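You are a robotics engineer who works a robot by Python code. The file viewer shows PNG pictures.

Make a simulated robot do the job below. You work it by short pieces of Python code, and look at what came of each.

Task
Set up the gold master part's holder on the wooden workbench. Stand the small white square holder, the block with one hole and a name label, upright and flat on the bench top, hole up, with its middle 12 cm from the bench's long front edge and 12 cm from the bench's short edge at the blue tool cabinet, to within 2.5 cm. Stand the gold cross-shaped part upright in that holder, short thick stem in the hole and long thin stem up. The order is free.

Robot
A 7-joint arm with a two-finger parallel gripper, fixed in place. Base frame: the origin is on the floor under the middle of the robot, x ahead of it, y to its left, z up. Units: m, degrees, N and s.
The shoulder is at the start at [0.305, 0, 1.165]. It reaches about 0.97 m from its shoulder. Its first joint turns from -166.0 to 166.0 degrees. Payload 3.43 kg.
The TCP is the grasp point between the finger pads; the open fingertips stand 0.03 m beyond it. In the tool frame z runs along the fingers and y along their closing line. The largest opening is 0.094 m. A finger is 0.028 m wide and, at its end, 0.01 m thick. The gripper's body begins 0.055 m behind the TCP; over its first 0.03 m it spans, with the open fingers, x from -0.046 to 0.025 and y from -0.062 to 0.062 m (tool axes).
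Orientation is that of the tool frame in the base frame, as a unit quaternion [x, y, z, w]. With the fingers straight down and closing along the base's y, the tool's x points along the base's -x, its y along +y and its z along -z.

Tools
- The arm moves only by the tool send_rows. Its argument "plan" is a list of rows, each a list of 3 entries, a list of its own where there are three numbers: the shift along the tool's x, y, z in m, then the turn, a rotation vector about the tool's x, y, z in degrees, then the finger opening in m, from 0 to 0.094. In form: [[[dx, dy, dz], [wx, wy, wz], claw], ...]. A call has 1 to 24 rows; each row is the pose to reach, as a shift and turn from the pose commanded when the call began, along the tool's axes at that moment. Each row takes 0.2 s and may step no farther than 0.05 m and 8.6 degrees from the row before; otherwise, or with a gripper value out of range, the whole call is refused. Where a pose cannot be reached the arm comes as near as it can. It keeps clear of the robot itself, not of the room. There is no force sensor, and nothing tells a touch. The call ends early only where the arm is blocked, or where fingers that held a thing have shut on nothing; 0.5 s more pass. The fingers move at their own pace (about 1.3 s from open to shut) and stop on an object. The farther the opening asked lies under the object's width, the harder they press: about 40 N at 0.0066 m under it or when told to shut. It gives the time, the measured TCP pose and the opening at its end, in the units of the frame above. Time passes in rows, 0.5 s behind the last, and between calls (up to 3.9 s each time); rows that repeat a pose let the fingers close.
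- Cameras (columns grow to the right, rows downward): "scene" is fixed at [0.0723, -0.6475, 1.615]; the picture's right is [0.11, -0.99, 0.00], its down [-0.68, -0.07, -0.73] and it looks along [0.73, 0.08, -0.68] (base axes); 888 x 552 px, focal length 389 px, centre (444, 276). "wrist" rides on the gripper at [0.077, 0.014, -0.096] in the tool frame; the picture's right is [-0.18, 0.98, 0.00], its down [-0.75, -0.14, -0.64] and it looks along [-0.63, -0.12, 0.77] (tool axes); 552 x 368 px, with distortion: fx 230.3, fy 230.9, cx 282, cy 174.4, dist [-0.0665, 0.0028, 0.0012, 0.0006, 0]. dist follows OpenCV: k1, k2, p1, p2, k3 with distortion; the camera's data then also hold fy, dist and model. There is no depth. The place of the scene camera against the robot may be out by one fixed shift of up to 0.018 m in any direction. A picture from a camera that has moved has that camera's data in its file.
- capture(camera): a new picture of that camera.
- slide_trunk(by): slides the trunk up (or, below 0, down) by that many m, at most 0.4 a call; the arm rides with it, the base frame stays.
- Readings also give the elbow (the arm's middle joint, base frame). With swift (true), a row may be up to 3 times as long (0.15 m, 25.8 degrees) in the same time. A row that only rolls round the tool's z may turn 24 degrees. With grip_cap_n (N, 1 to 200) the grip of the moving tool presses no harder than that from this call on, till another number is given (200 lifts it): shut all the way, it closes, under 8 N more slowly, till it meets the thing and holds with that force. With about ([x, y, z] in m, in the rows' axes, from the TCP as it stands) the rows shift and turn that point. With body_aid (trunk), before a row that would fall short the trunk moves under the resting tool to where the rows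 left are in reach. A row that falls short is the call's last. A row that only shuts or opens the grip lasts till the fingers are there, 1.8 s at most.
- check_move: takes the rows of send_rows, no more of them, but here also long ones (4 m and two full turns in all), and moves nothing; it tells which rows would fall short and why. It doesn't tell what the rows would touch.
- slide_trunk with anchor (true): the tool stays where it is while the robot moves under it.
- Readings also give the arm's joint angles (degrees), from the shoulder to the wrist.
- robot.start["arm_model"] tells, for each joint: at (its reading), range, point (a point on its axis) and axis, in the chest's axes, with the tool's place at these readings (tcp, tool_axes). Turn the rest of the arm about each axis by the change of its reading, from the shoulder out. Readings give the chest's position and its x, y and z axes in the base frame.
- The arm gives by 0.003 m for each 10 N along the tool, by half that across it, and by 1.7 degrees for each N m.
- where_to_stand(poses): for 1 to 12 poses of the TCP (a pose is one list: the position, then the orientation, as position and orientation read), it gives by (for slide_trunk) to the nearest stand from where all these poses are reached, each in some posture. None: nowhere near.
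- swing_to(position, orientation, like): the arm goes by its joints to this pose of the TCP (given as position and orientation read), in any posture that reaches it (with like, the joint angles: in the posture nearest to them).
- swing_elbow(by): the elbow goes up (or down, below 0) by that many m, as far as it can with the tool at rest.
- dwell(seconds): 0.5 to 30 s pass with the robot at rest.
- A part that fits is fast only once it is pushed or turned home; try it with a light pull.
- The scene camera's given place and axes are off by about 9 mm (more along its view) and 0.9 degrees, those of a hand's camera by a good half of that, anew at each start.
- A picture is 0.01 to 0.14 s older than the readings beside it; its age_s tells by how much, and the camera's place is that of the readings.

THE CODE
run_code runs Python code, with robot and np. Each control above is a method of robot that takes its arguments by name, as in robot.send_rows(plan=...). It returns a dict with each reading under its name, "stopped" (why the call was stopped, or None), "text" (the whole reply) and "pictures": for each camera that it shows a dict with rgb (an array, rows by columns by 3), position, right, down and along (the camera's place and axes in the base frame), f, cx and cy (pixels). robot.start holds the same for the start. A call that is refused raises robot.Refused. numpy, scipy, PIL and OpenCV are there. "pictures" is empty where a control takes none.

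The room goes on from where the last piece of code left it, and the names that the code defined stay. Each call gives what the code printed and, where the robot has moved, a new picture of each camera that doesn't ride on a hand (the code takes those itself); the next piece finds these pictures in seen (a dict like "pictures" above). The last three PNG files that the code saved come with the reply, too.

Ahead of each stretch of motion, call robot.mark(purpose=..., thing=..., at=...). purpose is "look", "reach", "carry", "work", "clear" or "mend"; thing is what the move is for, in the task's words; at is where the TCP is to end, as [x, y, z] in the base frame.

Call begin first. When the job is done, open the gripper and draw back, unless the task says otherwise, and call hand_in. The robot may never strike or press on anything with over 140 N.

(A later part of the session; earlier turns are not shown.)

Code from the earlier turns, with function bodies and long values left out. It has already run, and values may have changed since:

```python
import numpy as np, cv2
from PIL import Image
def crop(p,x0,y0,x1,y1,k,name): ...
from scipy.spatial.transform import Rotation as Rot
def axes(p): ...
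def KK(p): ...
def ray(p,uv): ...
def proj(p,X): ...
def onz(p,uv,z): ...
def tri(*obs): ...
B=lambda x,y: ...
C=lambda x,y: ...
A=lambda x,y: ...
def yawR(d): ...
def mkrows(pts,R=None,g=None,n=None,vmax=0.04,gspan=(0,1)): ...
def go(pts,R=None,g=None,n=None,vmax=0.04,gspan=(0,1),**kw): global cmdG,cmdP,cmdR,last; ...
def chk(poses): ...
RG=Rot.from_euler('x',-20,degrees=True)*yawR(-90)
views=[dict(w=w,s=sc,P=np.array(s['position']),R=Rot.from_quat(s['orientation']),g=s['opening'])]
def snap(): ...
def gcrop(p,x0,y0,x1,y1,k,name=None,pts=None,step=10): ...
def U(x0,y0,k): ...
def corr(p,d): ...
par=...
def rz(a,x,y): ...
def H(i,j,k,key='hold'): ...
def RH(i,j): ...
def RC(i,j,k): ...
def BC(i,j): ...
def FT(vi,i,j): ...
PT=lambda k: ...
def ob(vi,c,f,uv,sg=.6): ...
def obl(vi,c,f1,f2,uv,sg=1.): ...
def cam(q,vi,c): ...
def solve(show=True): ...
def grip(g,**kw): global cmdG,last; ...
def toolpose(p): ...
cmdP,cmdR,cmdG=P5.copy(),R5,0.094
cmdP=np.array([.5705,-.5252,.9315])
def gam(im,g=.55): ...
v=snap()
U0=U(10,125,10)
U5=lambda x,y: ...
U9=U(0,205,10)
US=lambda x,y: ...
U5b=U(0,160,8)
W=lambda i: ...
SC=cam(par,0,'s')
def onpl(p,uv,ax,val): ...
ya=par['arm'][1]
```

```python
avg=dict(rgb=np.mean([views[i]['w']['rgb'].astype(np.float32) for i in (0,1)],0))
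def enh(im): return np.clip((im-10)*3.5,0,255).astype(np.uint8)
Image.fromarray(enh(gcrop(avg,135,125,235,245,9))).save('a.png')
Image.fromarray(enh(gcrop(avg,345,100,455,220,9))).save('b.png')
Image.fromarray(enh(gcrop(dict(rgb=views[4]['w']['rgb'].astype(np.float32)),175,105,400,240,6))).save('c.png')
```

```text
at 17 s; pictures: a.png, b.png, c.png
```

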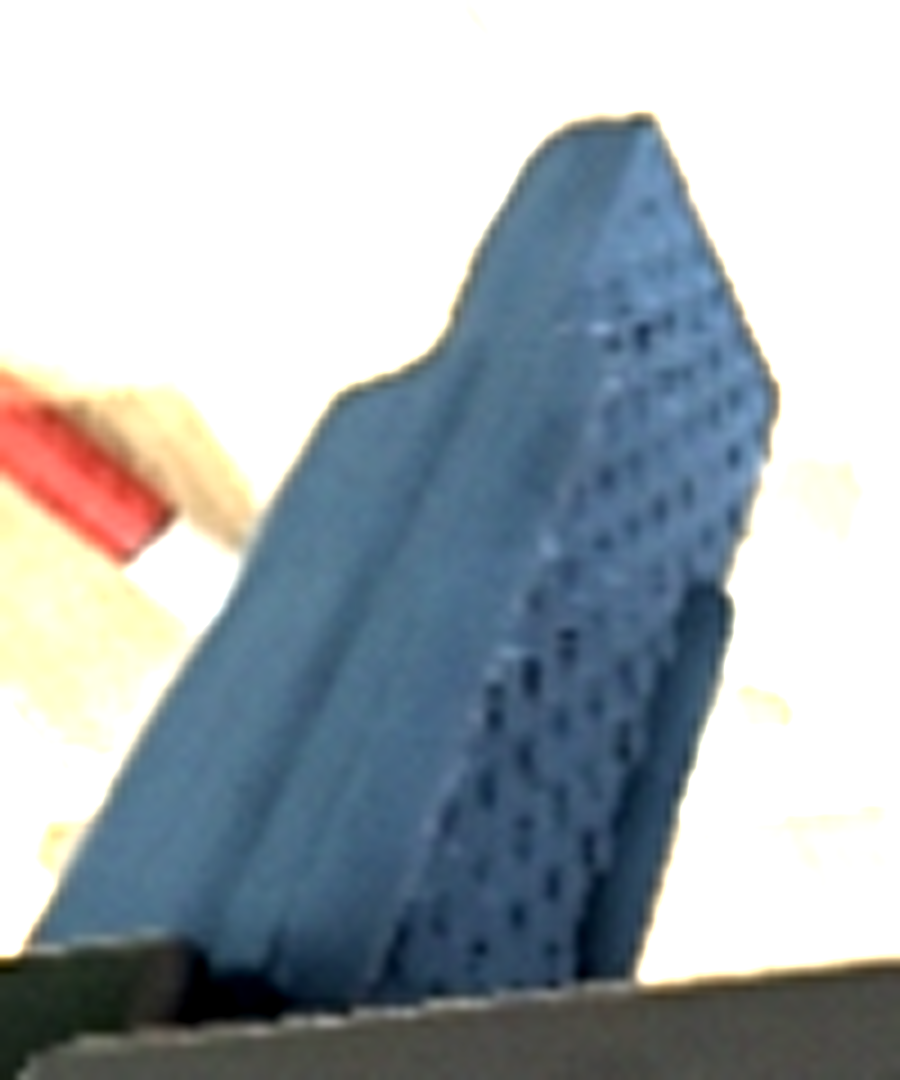

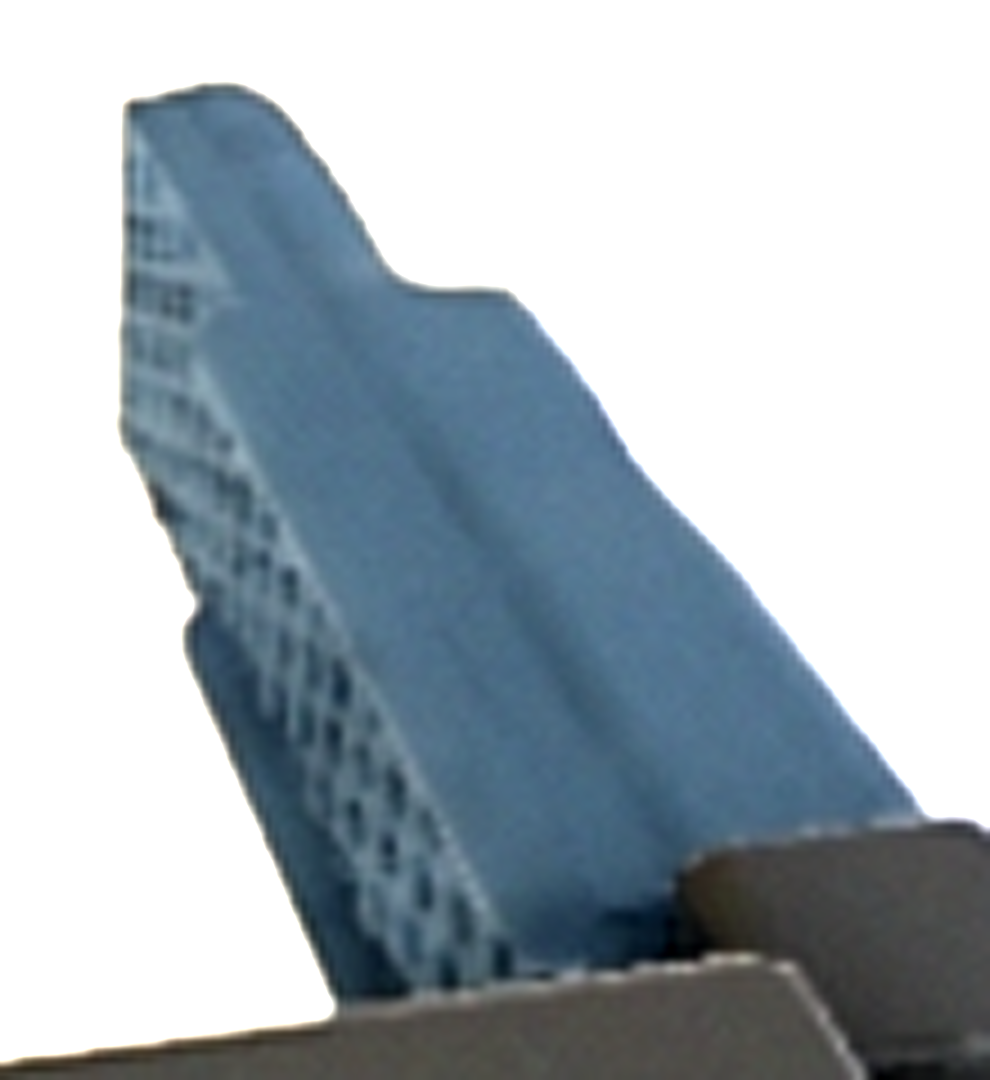

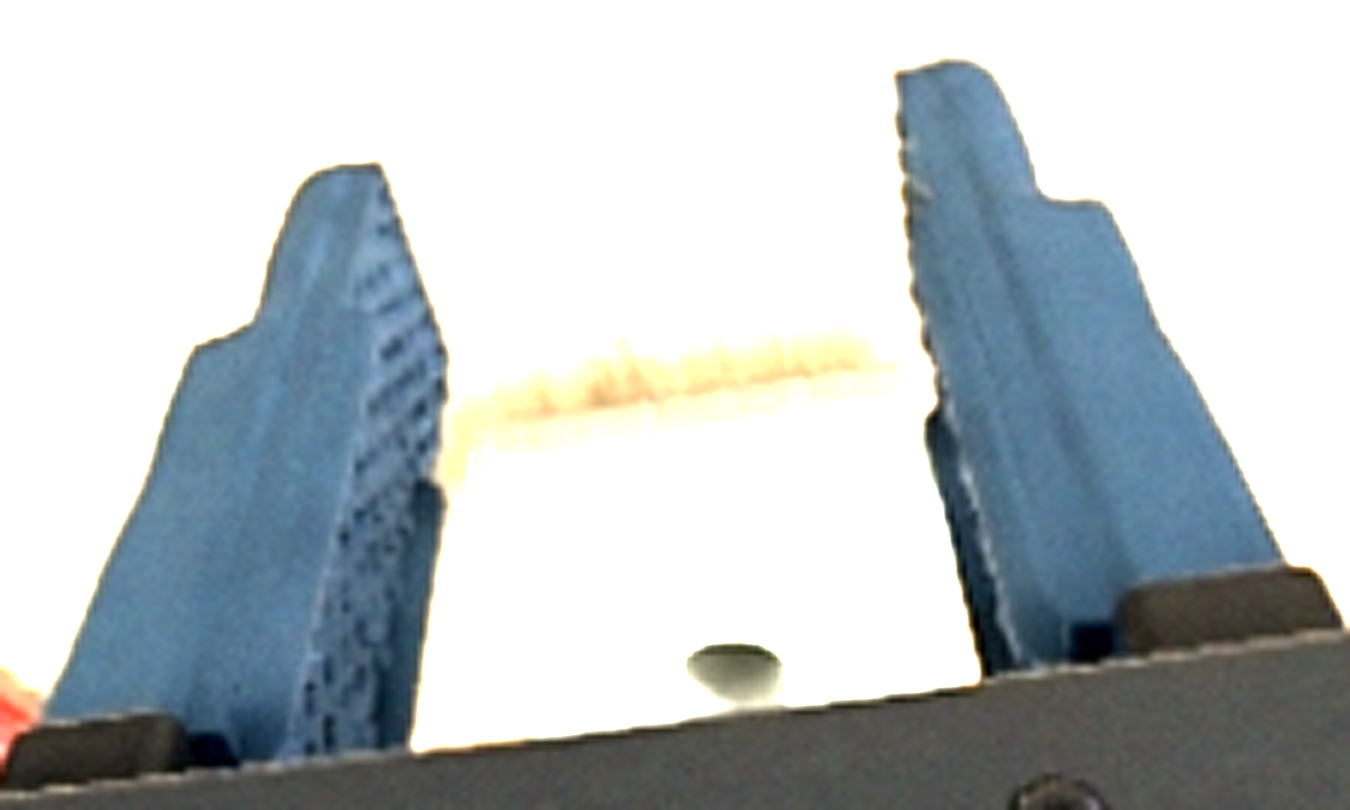

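```python
def trap(t,a=.25):
    t=float(np.clip(t,0,1));vv=1/(1-a)
    return vv*t*t/(2*a) if t<a else (1-vv*(1-t)**2/(2*a) if t>1-a else vv*(t-a/2))
n=18
rows,Pn,Rn,gn=mkrows([(.4711,-.5205,.972),(.475,-.56,1.01),(.487,-.66,1.03),(.4914,-.722,1.018)],R=RG,g=.05,n=n,gspan=(.4,.7))
rv=(cmdR.inv()*RG).as_rotvec(degrees=True)
for i,r in enumerate(rows):
    r[1]=(rv*trap((i+1-4)/(n-4),.2)).tolist(); r[2]=.094 if i<7 else .05
    p=cmdP+cmdR.apply(r[0]);Rr=cmdR*Rot.from_rotvec(r[1],degrees=True)
    F=p+Rr.apply([[a,b*(r[2]/2+c),.03] for a in(-.014,.014) for b in(-1,1) for c in (0,.01)])
    print(i,p,round(np.linalg.norm(r[1]),1),F[:,2].min().round(3),np.linalg.norm(F[:,:2]-par['tip'][:2],axis=1).min().round(3))
print(robot.check_move(plan=rows)['text'])
robot.mark(purpose='clear',thing='small white square holder',at=cmdP.tolist())
grip(.094)
v=snap()
if last['opening']>.088:
    robot.mark(purpose='reach',thing='gold cross-shaped part',at=Pn.tolist())
    last=robot.send_rows(plan=rows);cmdP,cmdR,cmdG=Pn,Rn,gn;print(last['text'],last['stopped'])
    v=snap();crop(v['w'],0,0,552,368,2,'c.png')
```

```text
0 [ 0.4711 -0.5194  0.9337] 0.0 0.904 0.182
1 [ 0.4711 -0.5194  0.9404] 0.0 0.91 0.182
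2 [ 0.4711 -0.5196  0.9509] 0.0 0.921 0.181
3 [ 0.4711 -0.5201  0.9647] 0.0 0.935 0.181
4 [ 0.4713 -0.5232  0.9807] 1.5 0.95 0.177
5 [ 0.4725 -0.5354  0.9948] 5.8 0.964 0.164
6 [ 0.4742 -0.552   1.0062] 13.1 0.974 0.147
7 [ 0.4763 -0.5717  1.0143] 21.3 0.982 0.147
8 [ 0.479  -0.5926  1.0205] 29.5 0.987 0.126
9 [ 0.4818 -0.6138  1.0253] 37.7 0.991 0.105
10 [ 0.4844 -0.6349  1.0285] 45.9 0.994 0.086
11 [ 0.4865 -0.655   1.0299] 54.1 0.995 0.069
12 [ 0.4881 -0.6736  1.0293] 62.2 0.995 0.055
13 [ 0.4894 -0.6899  1.0269] 70.4 0.992 0.043
14 [ 0.4903 -0.7033  1.0237] 78.6 0.99 0.035
15 [ 0.4909 -0.7134  1.0208] 85.9 0.987 0.031
16 [ 0.4913 -0.7198  1.0188] 90.3 0.986 0.029
17 [ 0.4914 -0.722   1.018 ] 91.7 0.985 0.028
every row is in reach
time: 18.1
position: [0.4698, -0.5201, 0.9299]
orientation: [0.0, 1.0, 0.001, -0.002]
opening: 0.0937
joint angles: [25.6, 84.0, 88.3, 101.0, -84.6, -92.9, -126.4]
elbow: [0.648, -0.2078, 1.1247]
joints allow a turn about the tool's z of: [290.0, -50.0]
trunk travel left (down, up): [-0.28, 0.21]
chest position: [0.3064, -0.0012, 1.1643]
chest axes: [[1.0, 0.0, -0.0014], [0.0, 1.0, 0.0007], [0.0014, -0.0007, 1.0]] None
view 10 [ 0.4698 -0.5201  0.9299] [ 0.     1.     0.001 -0.002] 0.0937
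time: 22.2
position: [0.4914, -0.7232, 1.0161]
orientation: [0.697, 0.697, -0.12, 0.12]
opening: 0.0499
joint angles: [43.5, 90.6, 82.9, 66.0, -81.1, -78.1, -19.6]
elbow: [0.5692, -0.3055, 1.1723]
joints allow a turn about the tool's z of: [190.0, -150.0]
trunk travel left (down, up): [-0.28, 0.21]
chest position: [0.3065, -0.0019, 1.162]
chest axes: [[1.0, 0.0, -0.0014], [0.0, 1.0, 0.001], [0.0014, -0.001, 1.0]] None
view 11 [ 0.4914 -0.7232  1.0161] [ 0.6969  0.6969 -0.12    0.12  ] 0.0499
at 22 s; pictures: scene, c.png
```

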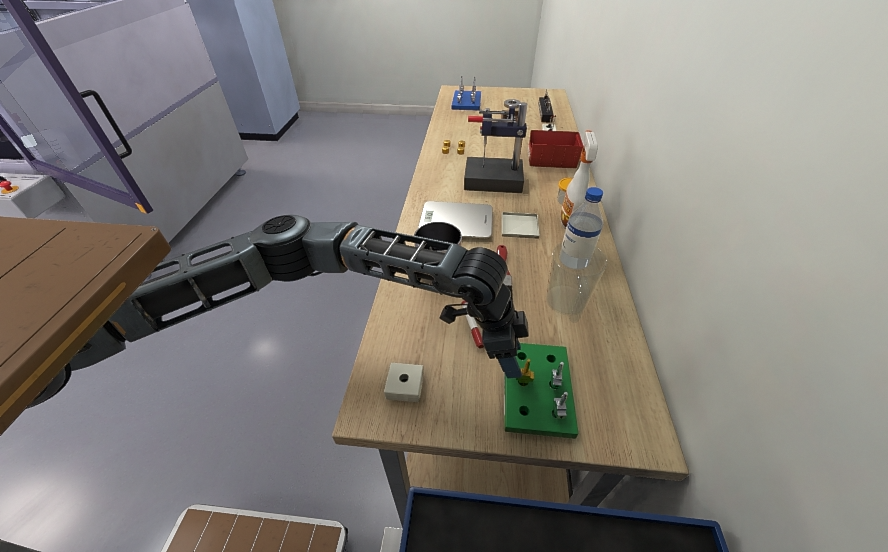

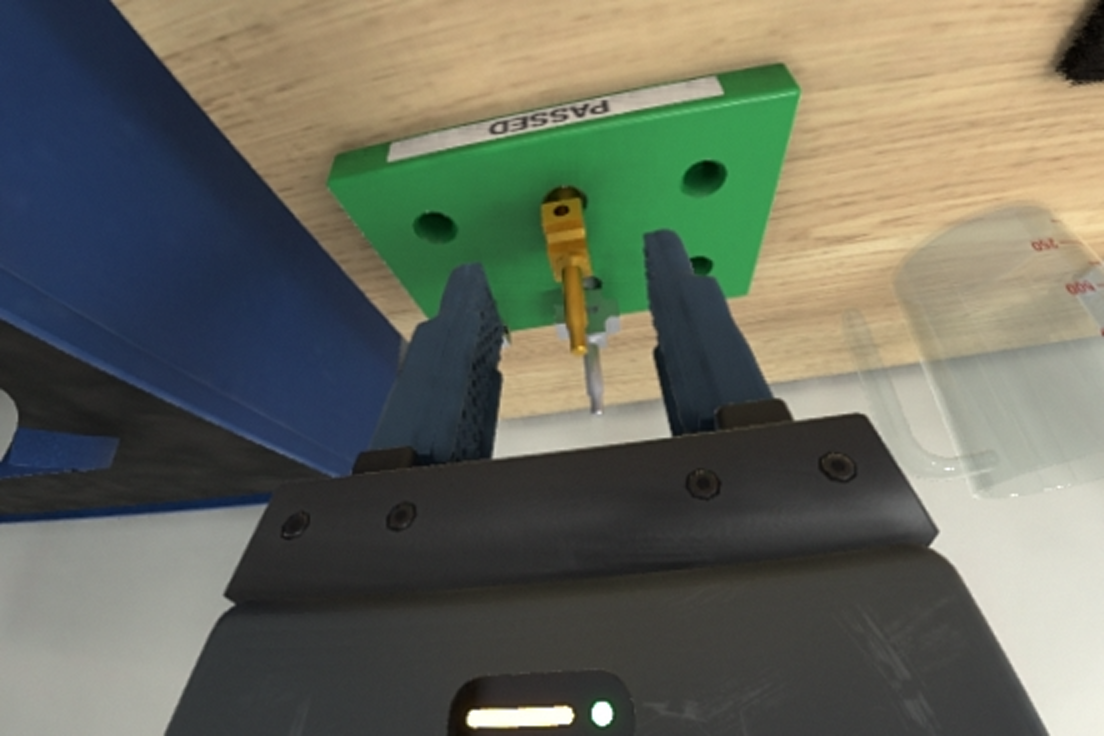

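```python
v=snap();v['P'],v['R']=toolpose(v['w']);print(v['P'],v['R'].as_quat())
pts=proj(W(12),[RH(i,j)(par) for i in(-1,0,1) for j in (-1,1)]+[RC(i,j,k)(par) for i in(-1,1) for j in(-1,1) for k in (0,1)]+[par['tip'],par['arm']])
gcrop(v['w'],155,20,415,215,5,'a.png',pts)
Image.fromarray(gam(gcrop(v['w'],250,85,320,185,10),.7)).save('b.png')
gcrop(v['s'],375,352,435,412,14,'c.png')
```

```text
view 12 [ 0.4914 -0.7232  1.0161] [ 0.6969  0.6969 -0.12    0.12  ] 0.0499
[ 0.4917 -0.7222  1.0174] [-0.6969 -0.6968  0.1204 -0.1194]
at 22 s; pictures: a.png, b.png, c.png
```

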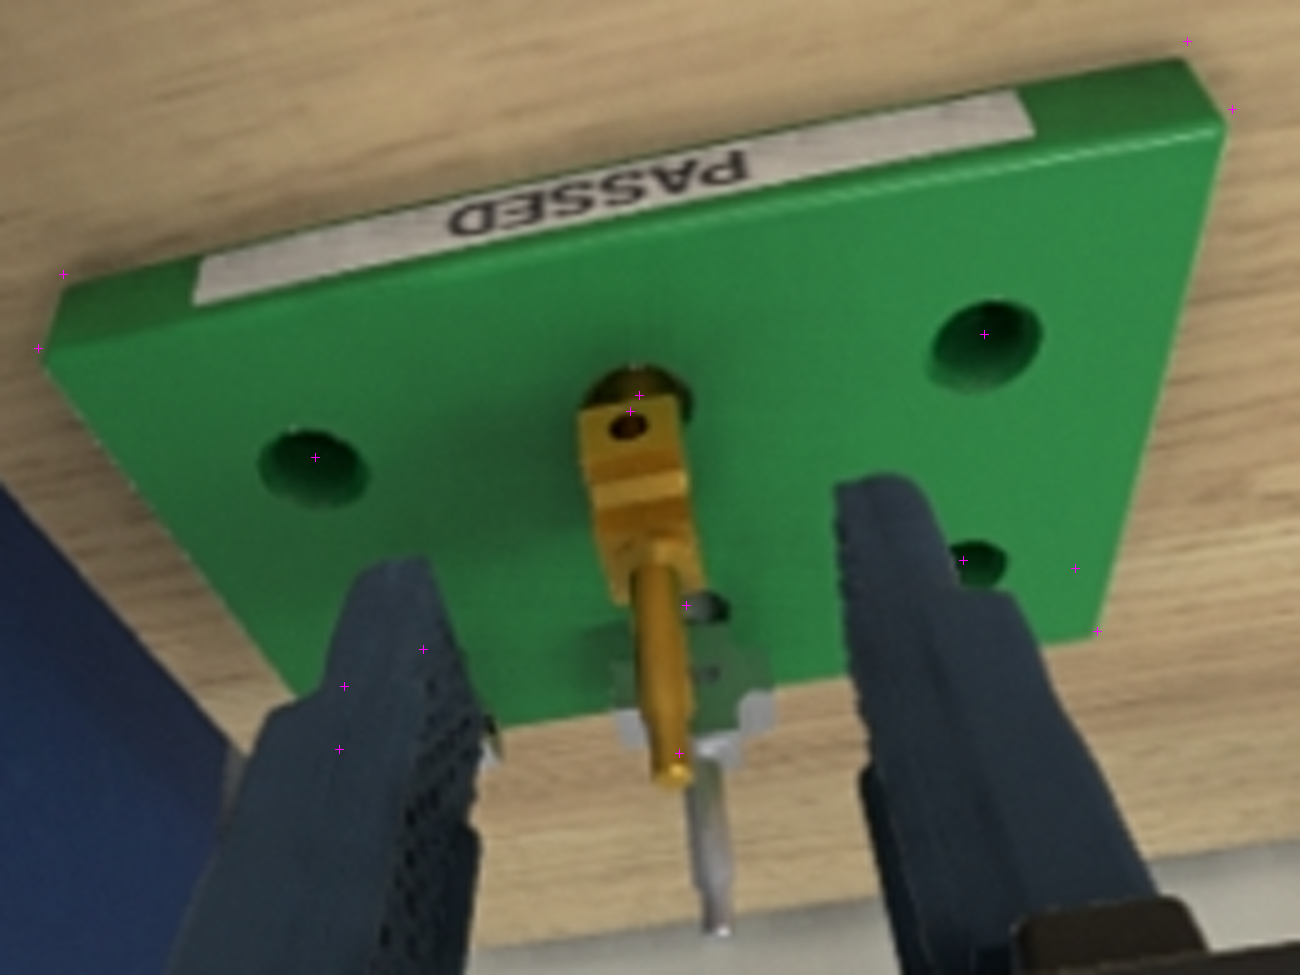

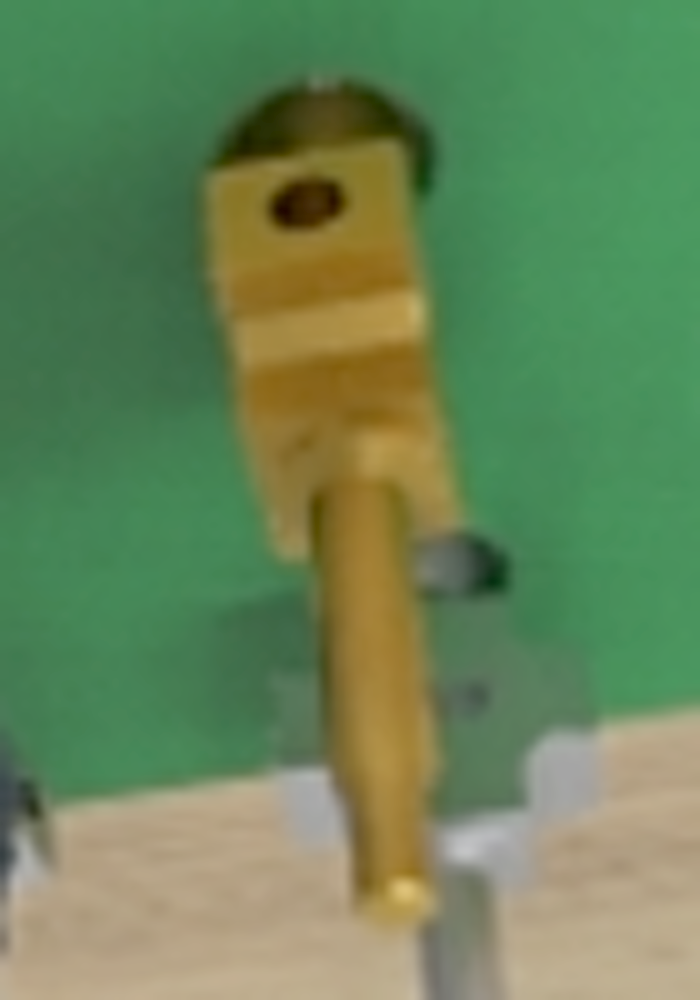

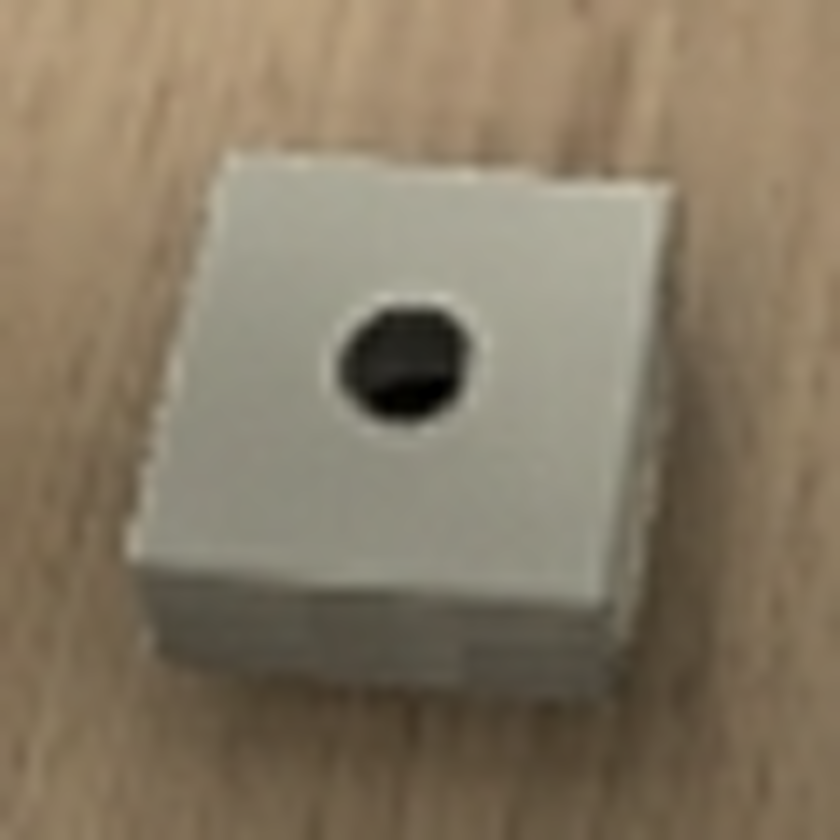

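```python
Ua=U(155,20,5);Ub=U(250,85,10);Uc=U(375,352,14)
for k,a in {(-1,1):(314,468),(1,1):(985,346),(0,1):(638,405)}.items(): ob(12,'w',RH(*k),Ua(*a),.5)
for k,a in {(-1,1,0):(64,287),(-1,1,1):(40,362),(1,1,0):(1186,56),(1,1,1):(1229,124),(1,-1,1):(1096,638)}.items(): ob(12,'w',RC(*k),Ua(*a),.7)
ob(12,'w',PT('arm'),Ub(307,202),.4);ob(12,'w',PT('tip'),Ub(396,895),.7)
for (i,j),a in {(1,-1):(427,556),(1,1):(835,485)}.items(): ob(12,'w',FT(12,i,j),Ua(*a),1.)
par['hold2']=np.array([.471,-.5195,0.])
for k,a in {(1,1,1):(224,147),(1,-1,1):(678,183),(-1,-1,1):(610,606),(-1,1,1):(124,562),(0,0,1):(405,361),(-1,1,0):(160,662),(-1,-1,0):(617,703)}.items(): ob(12,'s',H(*k,key='hold2'),Uc(*a))
for k,uv in {(-1,-1,1):(407,245),(-1,1,1):(692,191),(1,1,1):(695,397),(1,-1,1):(489,426),(0,0,1):(569,331),(-1,-1,0):(431,198),(-1,1,0):(668,154)}.items(): ob(9,'w',H(*k,key='hold2'),C(*uv),.8)
solve()
for a in [(206,175),(400,138)]: print(onz(W(12),Ub(*a),par['arm'][2]-.0056))
print('rack hole',RH(0,1)(par))
```

```text
dw [-0.0023 -0.0002 -0.0048 -0.0017  0.0051  0.0031] +- [0.0004 0.0007 0.0008 0.0019 0.002  0.0015]
ds [ 0.0004 -0.0041 -0.0138 -0.0258 -0.0041  0.0055] +- [0.0031 0.0023 0.0017 0.0027 0.0036 0.002 ]
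fin [0.0136 0.03   0.0008] +- [0.0002 0.0009 0.0003]
hold [ 0.6795 -0.529   0.0036  0.0687  0.0279] +- [0.0006 0.0004 0.0038 0.0003 0.0005]
bench [ 0.3502 -0.4008  0.9005  0.0022  0.6423  1.8716] +- [0.0012 0.0012 0.0012 0.0028 0.0023 0.0155]
rack [ 0.4906 -0.789   0.003   0.0621  0.0618  0.0202  0.097   0.0658] +- [0.0004 0.0008 0.0029 0.0003 0.0007 0.0005 0.0003 0.0004]
tip [ 0.4906 -0.7576  0.9981] +- [0.0006 0.0013 0.0013]
arm [ 0.4904 -0.7414  0.9435] +- [0.0004 0.0009 0.0012]
hold2 [ 0.4692 -0.5181  0.0049] +- [0.0005 0.0004 0.0046]
rms 0.47240367876051825 [] [-0.5 -0.6 -0.2 -0.5 -0.7 -0.8  1.   0.8  0.1]
[ 0.4822 -0.7418  0.9379]
[ 0.4982 -0.7417  0.9379]
rack hole [ 0.4905 -0.7581  0.9207]
at 22 s; pictures: none, as the robot has not moved
```

```python
G=[.4902,-.7512,.9692]
robot.mark(purpose='reach',thing='gold cross-shaped part',at=G)
go([(.4904,-.742,.992),G],g=.04,n=6)
v=snap();crop(v['w'],0,0,552,368,2,'a.png')
if last['stopped'] is None and np.linalg.norm(np.array(last['position'])-cmdP)<.003:
    grip(0.0)
    v=snap();crop(v['w'],0,0,552,368,2,'c.png')
```

```text
time: 23.6
position: [0.4897, -0.7522, 0.9671]
orientation: [0.696, 0.697, -0.125, 0.119]
opening: 0.0399
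joint angles: [48.2, 87.4, 85.1, 57.2, -80.1, -73.5, -15.8]
elbow: [0.5452, -0.3256, 1.1509]
joints allow a turn about the tool's z of: [180.0, -160.0]
trunk travel left (down, up): [-0.28, 0.21]
chest position: [0.3074, -0.0013, 1.1632]
chest axes: [[1.0, 0.0001, -0.0014], [-0.0001, 1.0, 0.0011], [0.0014, -0.0011, 1.0]]
stopped None cmd [ 0.4902 -0.7512  0.9692]
view 13 [ 0.4897 -0.7522  0.9671] [ 0.696  0.697 -0.125  0.119] 0.0399
time: 24.8
position: [0.4893, -0.7509, 0.9679]
orientation: [0.695, 0.698, -0.124, 0.119]
opening: 0.015
joint angles: [48.2, 87.4, 85.0, 57.0, -80.1, -73.5, -15.7]
elbow: [0.5452, -0.3256, 1.1509]
joints allow a turn about the tool's z of: [180.0, -160.0]
trunk travel left (down, up): [-0.28, 0.21]
chest position: [0.3074, -0.0013, 1.1632]
chest axes: [[1.0, 0.0, -0.0014], [0.0, 1.0, 0.0011], [0.0014, -0.0011, 1.0]] None
view 14 [ 0.4893 -0.7509  0.9679] [ 0.6951  0.6981 -0.124   0.119 ] 0.015
at 25 s; pictures: scene, a.png, c.png
```

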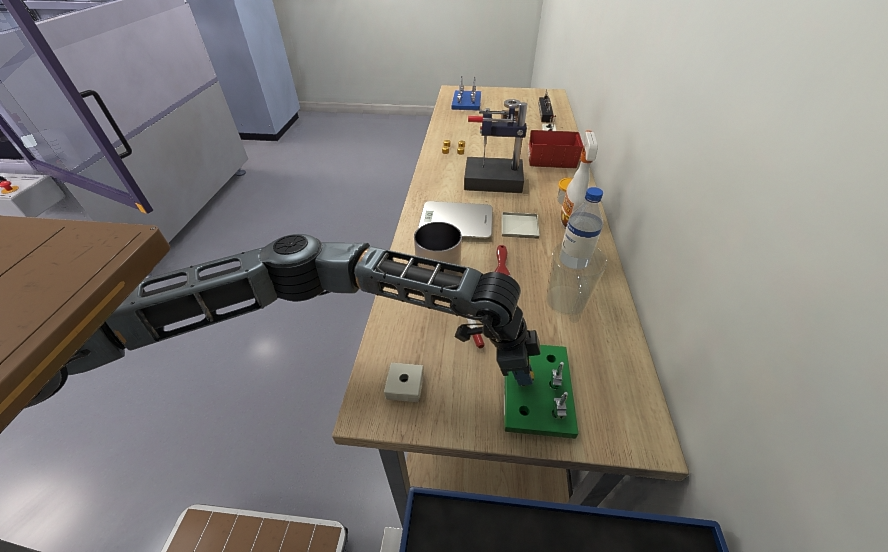

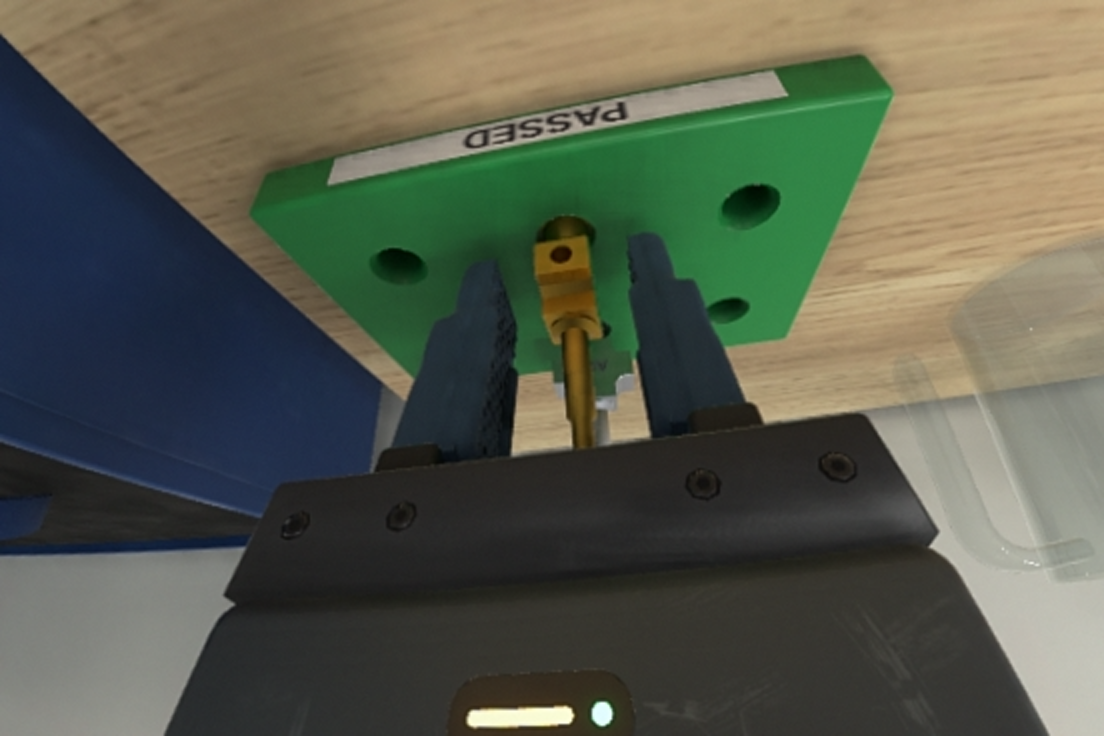

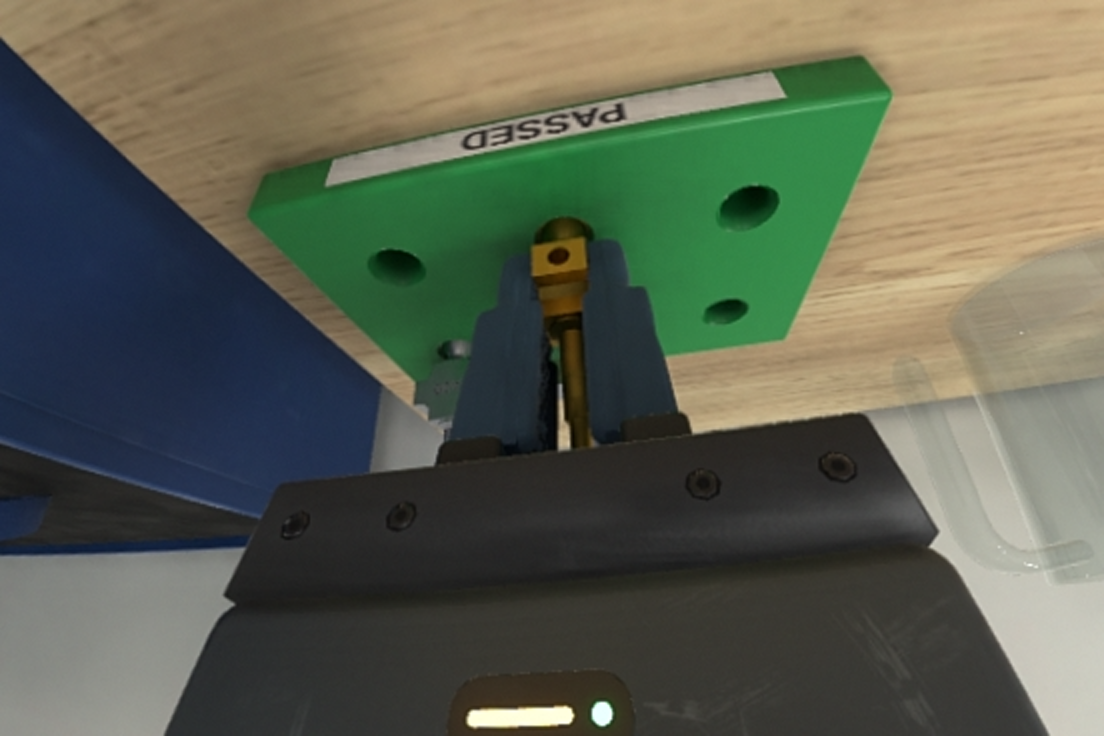

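```python
v=snap();v['P'],v['R']=toolpose(v['w'])
Hh=[.4689,-.5112,1.006]
robot.mark(purpose='carry',thing='gold cross-shaped part',at=Hh)
go([(.4902,-.7512,.985),(.4902,-.7512,.999),(.488,-.725,1.016),(.472,-.545,1.016),Hh],n=20)
v=snap();crop(v['w'],0,0,552,368,2,'c.png')
```

```text
view 15 [ 0.4893 -0.7509  0.9679] [ 0.6951  0.6981 -0.124   0.119 ] 0.015
time: 29.1
position: [0.468, -0.5102, 1.0064]
orientation: [0.696, 0.697, -0.124, 0.119]
opening: 0.015
joint angles: [16.5, 89.8, 84.1, 115.9, -79.2, -80.6, -43.0]
elbow: [0.6816, -0.1508, 1.1672]
joints allow a turn about the tool's z of: [210.0, -140.0]
trunk travel left (down, up): [-0.28, 0.21]
chest position: [0.3068, 0.0008, 1.1631]
chest axes: [[1.0, 0.0, -0.0015], [0.0, 1.0, 0.0005], [0.0015, -0.0005, 1.0]]
stopped None cmd [ 0.4689 -0.5112  1.006 ]
view 16 [ 0.468  -0.5102  1.0064] [ 0.6961  0.6971 -0.124   0.119 ] 0.015
at 29 s; pictures: scene, c.png
```

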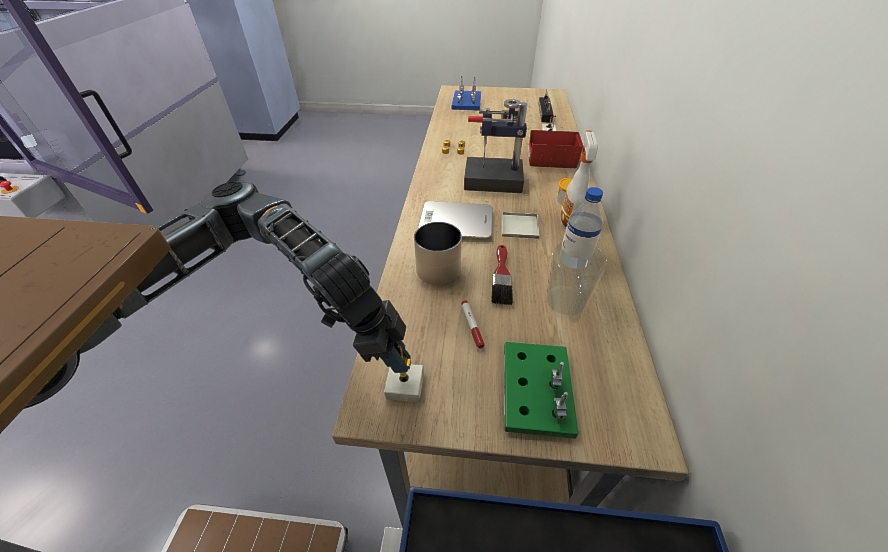

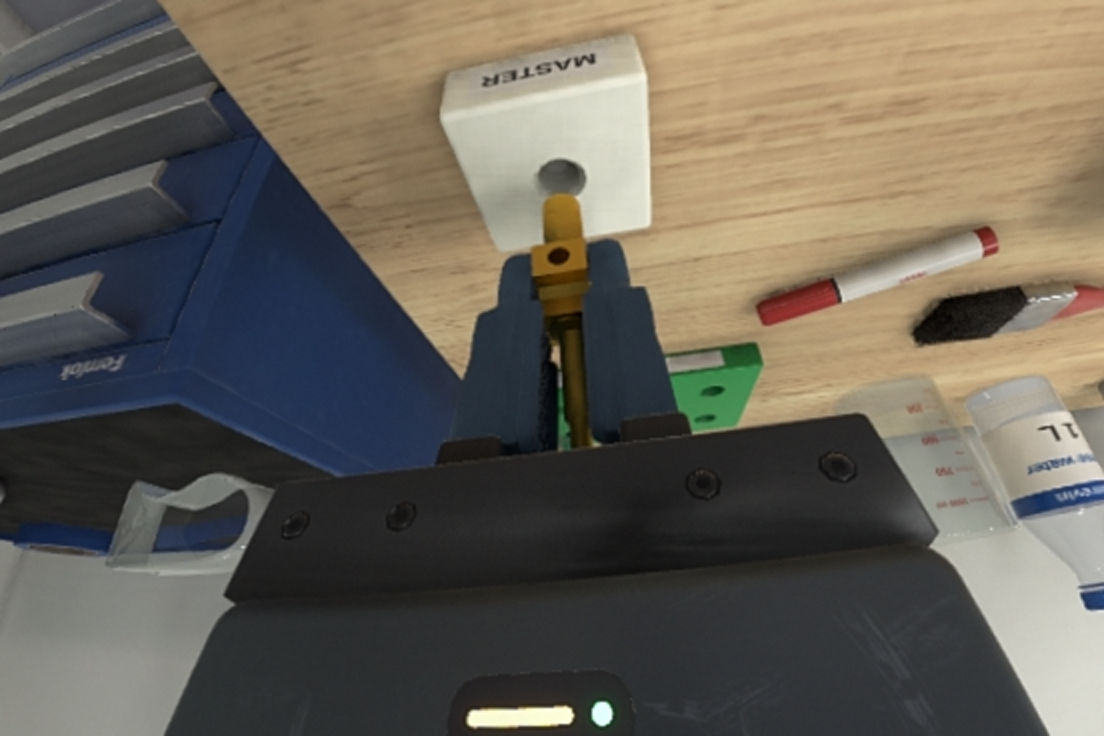

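```python
v=snap();v['P'],v['R']=toolpose(v['w']);print(v['P'],v['R'].as_quat(),views[15]['P'],views[15]['R'].as_quat())
pts=proj(W(17),[H(i,j,k,'hold2')(par) for i in(-1,1) for j in(-1,1) for k in (0,1)]+[H(0,0,1,'hold2')(par)])
gcrop(v['w'],210,10,335,145,8,'a.png',pts)
Image.fromarray(gam(gcrop(views[15]['w'],115,15,455,180,4),.7)).save('b.png')
Image.fromarray(gam(gcrop(v['s'],375,342,435,407,14),.7)).save('c.png')
```

```text
view 17 [ 0.468  -0.5102  1.0064] [ 0.6961  0.6971 -0.124   0.119 ] 0.015
[ 0.4691 -0.5085  1.007 ] [-0.6962 -0.697   0.1243 -0.1186] [ 0.4907 -0.7501  0.9679] [-0.6958 -0.6975  0.1234 -0.1192]
at 29 s; pictures: a.png, b.png, c.png
```

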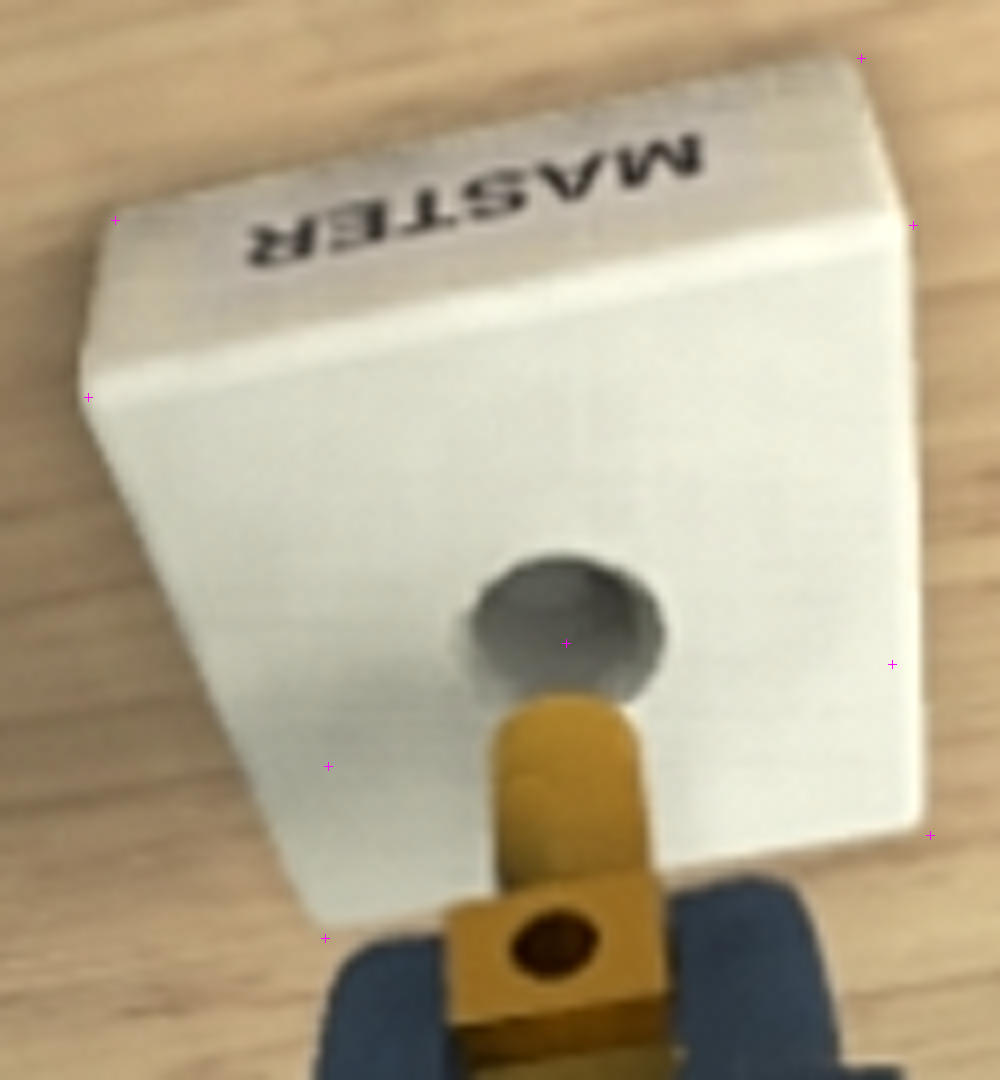

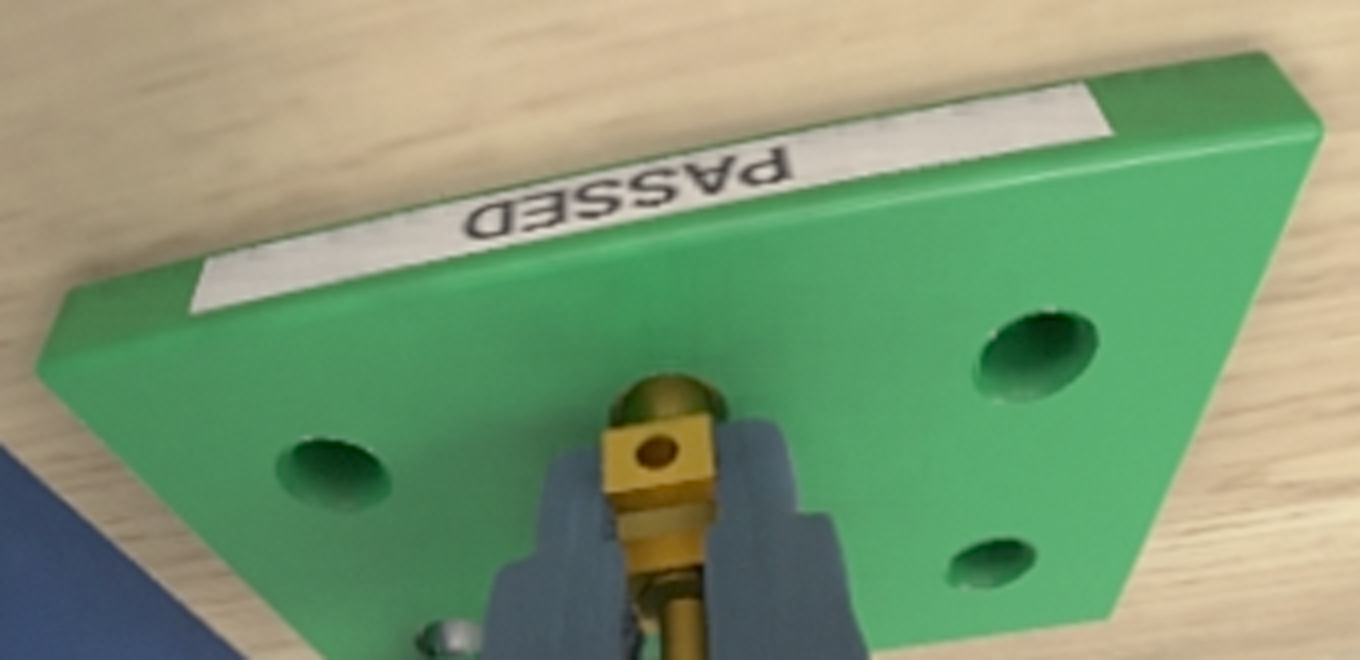

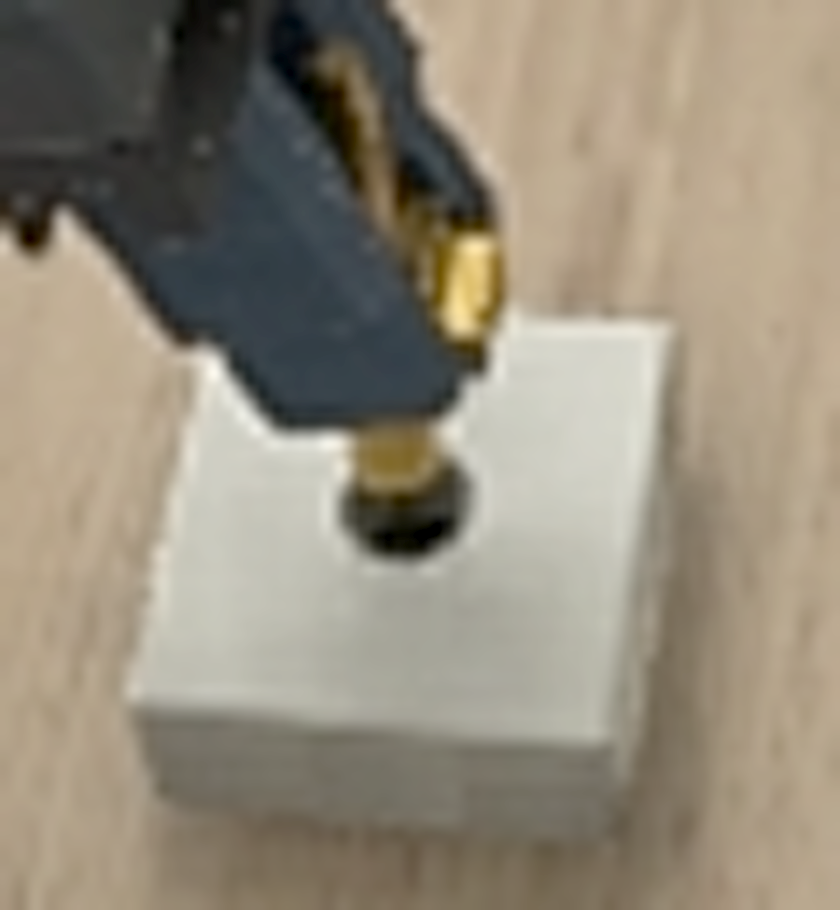

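```python
Ua=U(210,10,8);Ub=U(115,15,4);Uc=U(375,342,14)
for k,a in {(-1,1):(333,473),(1,1):(1036,355),(1,-1):(991,563)}.items(): ob(15,'w',RH(*k),Ub(*a),.5)
for k,a in {(-1,1,0):(69,290),(-1,1,1):(33,371),(1,1,0):(1266,49),(1,1,1):(1329,123),(1,-1,1):(1111,619)}.items(): ob(15,'w',RC(*k),Ub(*a),.7)
for k,a in {(-1,1,0):(108,212),(-1,1,1):(76,388),(1,1,0):(852,50),(1,1,1):(911,217),(1,-1,1):(926,826),(-1,-1,1):(316,930),(0,0,1):(560,637)}.items(): ob(17,'w',H(*k,key='hold2'),Ua(*a),.6)
for uv in [(160,2),(300,180),(460,378)]: obl(17,'w',BC(0,0),BC(0,1),C(*uv),2)
solve()
c15,c17=W(15),W(17)
mv=lambda X:c17['position']+axes(c17)@(axes(c15).T@(X-c15['position']))
ax=mv(RH(0,1)(par));hh=H(0,0,1,'hold2')(par);print('axis pt now',ax,'hole',hh,'offset',hh-ax)
print('arm',onpl(c17,Ua(555,944),1,ax[1]+.0167), 'before',mv(onpl(c15,Ub(657,452),1,RH(0,1)(par)[1]+.0167)))
print('stem sides',onpl(c17,Ua(491,760),1,ax[1]),onpl(c17,Ua(641,750),1,ax[1]),'end',onpl(c17,Ua(562,693),1,ax[1]+.0057))
print('hole sides',onz(c17,Ua(452,645),hh[2]),onz(c17,Ua(668,628),hh[2]))
print('stem end tri',tri((c17,Ua(566,752)),(cam(par,17,'s'),Uc(396,458))))
b=par['bench'];print('from edges',rz(-b[3],*(hh[:2]-b[:2])))
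```

```text
dw [-0.0022 -0.0004 -0.0045 -0.0017  0.0052  0.003 ] +- [0.0003 0.0007 0.0007 0.0018 0.0018 0.0013]
ds [ 0.0002 -0.0042 -0.014  -0.0261 -0.0037  0.0054] +- [0.0031 0.0022 0.0016 0.0027 0.0035 0.0019]
fin [0.0136 0.0302 0.0008] +- [0.0002 0.0009 0.0002]
hold [ 0.6797 -0.529   0.0036  0.0688  0.028 ] +- [0.0004 0.0003 0.0037 0.0003 0.0004]
bench [ 0.3508 -0.4005  0.9     0.0017  0.6432  1.8715] +- [0.0011 0.0011 0.001  0.0027 0.0021 0.0154]
rack [ 0.4907 -0.7894  0.0037  0.0623  0.062   0.0202  0.097   0.066 ] +- [0.0004 0.0007 0.0024 0.0003 0.0006 0.0004 0.0003 0.0004]
tip [ 0.4907 -0.7578  0.9977] +- [0.0005 0.0012 0.0012]
arm [ 0.4905 -0.7416  0.9429] +- [0.0004 0.0008 0.0011]
hold2 [ 0.4691 -0.5179  0.0046] +- [0.0004 0.0004 0.0035]
rms 0.47868283555522234 [] [-0.4 -0.5 -0.  -0.5 -0.7 -0.8  1.   0.8  0.1 -0.8 -0.7 -0.2]
axis pt now [ 0.4692 -0.5171  0.9594] hole [ 0.4691 -0.5179  0.928 ] offset [-0.0001 -0.0008 -0.0314]
arm [ 0.469  -0.5004  0.9826] before [ 0.4689 -0.5004  0.9826]
stem sides [ 0.462  -0.5171  0.9442] [ 0.4757 -0.5171  0.9463] end [ 0.4697 -0.5114  0.9436]
hole sides [ 0.4588 -0.5167  0.928 ] [ 0.4795 -0.5193  0.928 ]
stem end tri (array([ 0.4684, -0.518 ,  0.9433]), [0.0005, 0.0005])
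from edges [ 0.1181 -0.1176]
at 29 s; pictures: none, as the robot has not moved
```

```python
fl=onpl(W(9),U(180,90,5)(520,358),0,hh[0]+.0078);print('hole floor',fl,'depth',hh[2]-fl[2])
E=[.4688,-.5119,1.006-.0316]
if .013<hh[2]-fl[2]<.02:
    robot.mark(purpose='carry',thing='gold cross-shaped part',at=E)
    go([(.4688,-.5119,.997),E],n=8)
    v=snap();crop(v['w'],0,0,552,368,2,'c.png');gcrop(v['s'],375,342,435,407,12,'b.png')
```

```text
hole floor [ 0.4769 -0.5198  0.9135] depth 0.014462567049184472
time: 31.1
position: [0.4686, -0.5108, 0.9761]
orientation: [0.696, 0.697, -0.124, 0.119]
opening: 0.015
joint angles: [16.5, 87.1, 86.8, 115.9, -75.5, -79.3, -43.2]
elbow: [0.6804, -0.1515, 1.1458]
joints allow a turn about the tool's z of: [220.0, -140.0]
trunk travel left (down, up): [-0.28, 0.21]
chest position: [0.3068, 0.0008, 1.1631]
chest axes: [[1.0, 0.0, -0.0015], [0.0, 1.0, 0.0005], [0.0015, -0.0005, 1.0]]
stopped None cmd [ 0.4688 -0.5119  0.9744]
view 18 [ 0.4686 -0.5108  0.9761] [ 0.6961  0.6971 -0.124   0.119 ] 0.015
at 31 s; pictures: scene, c.png, b.png
```

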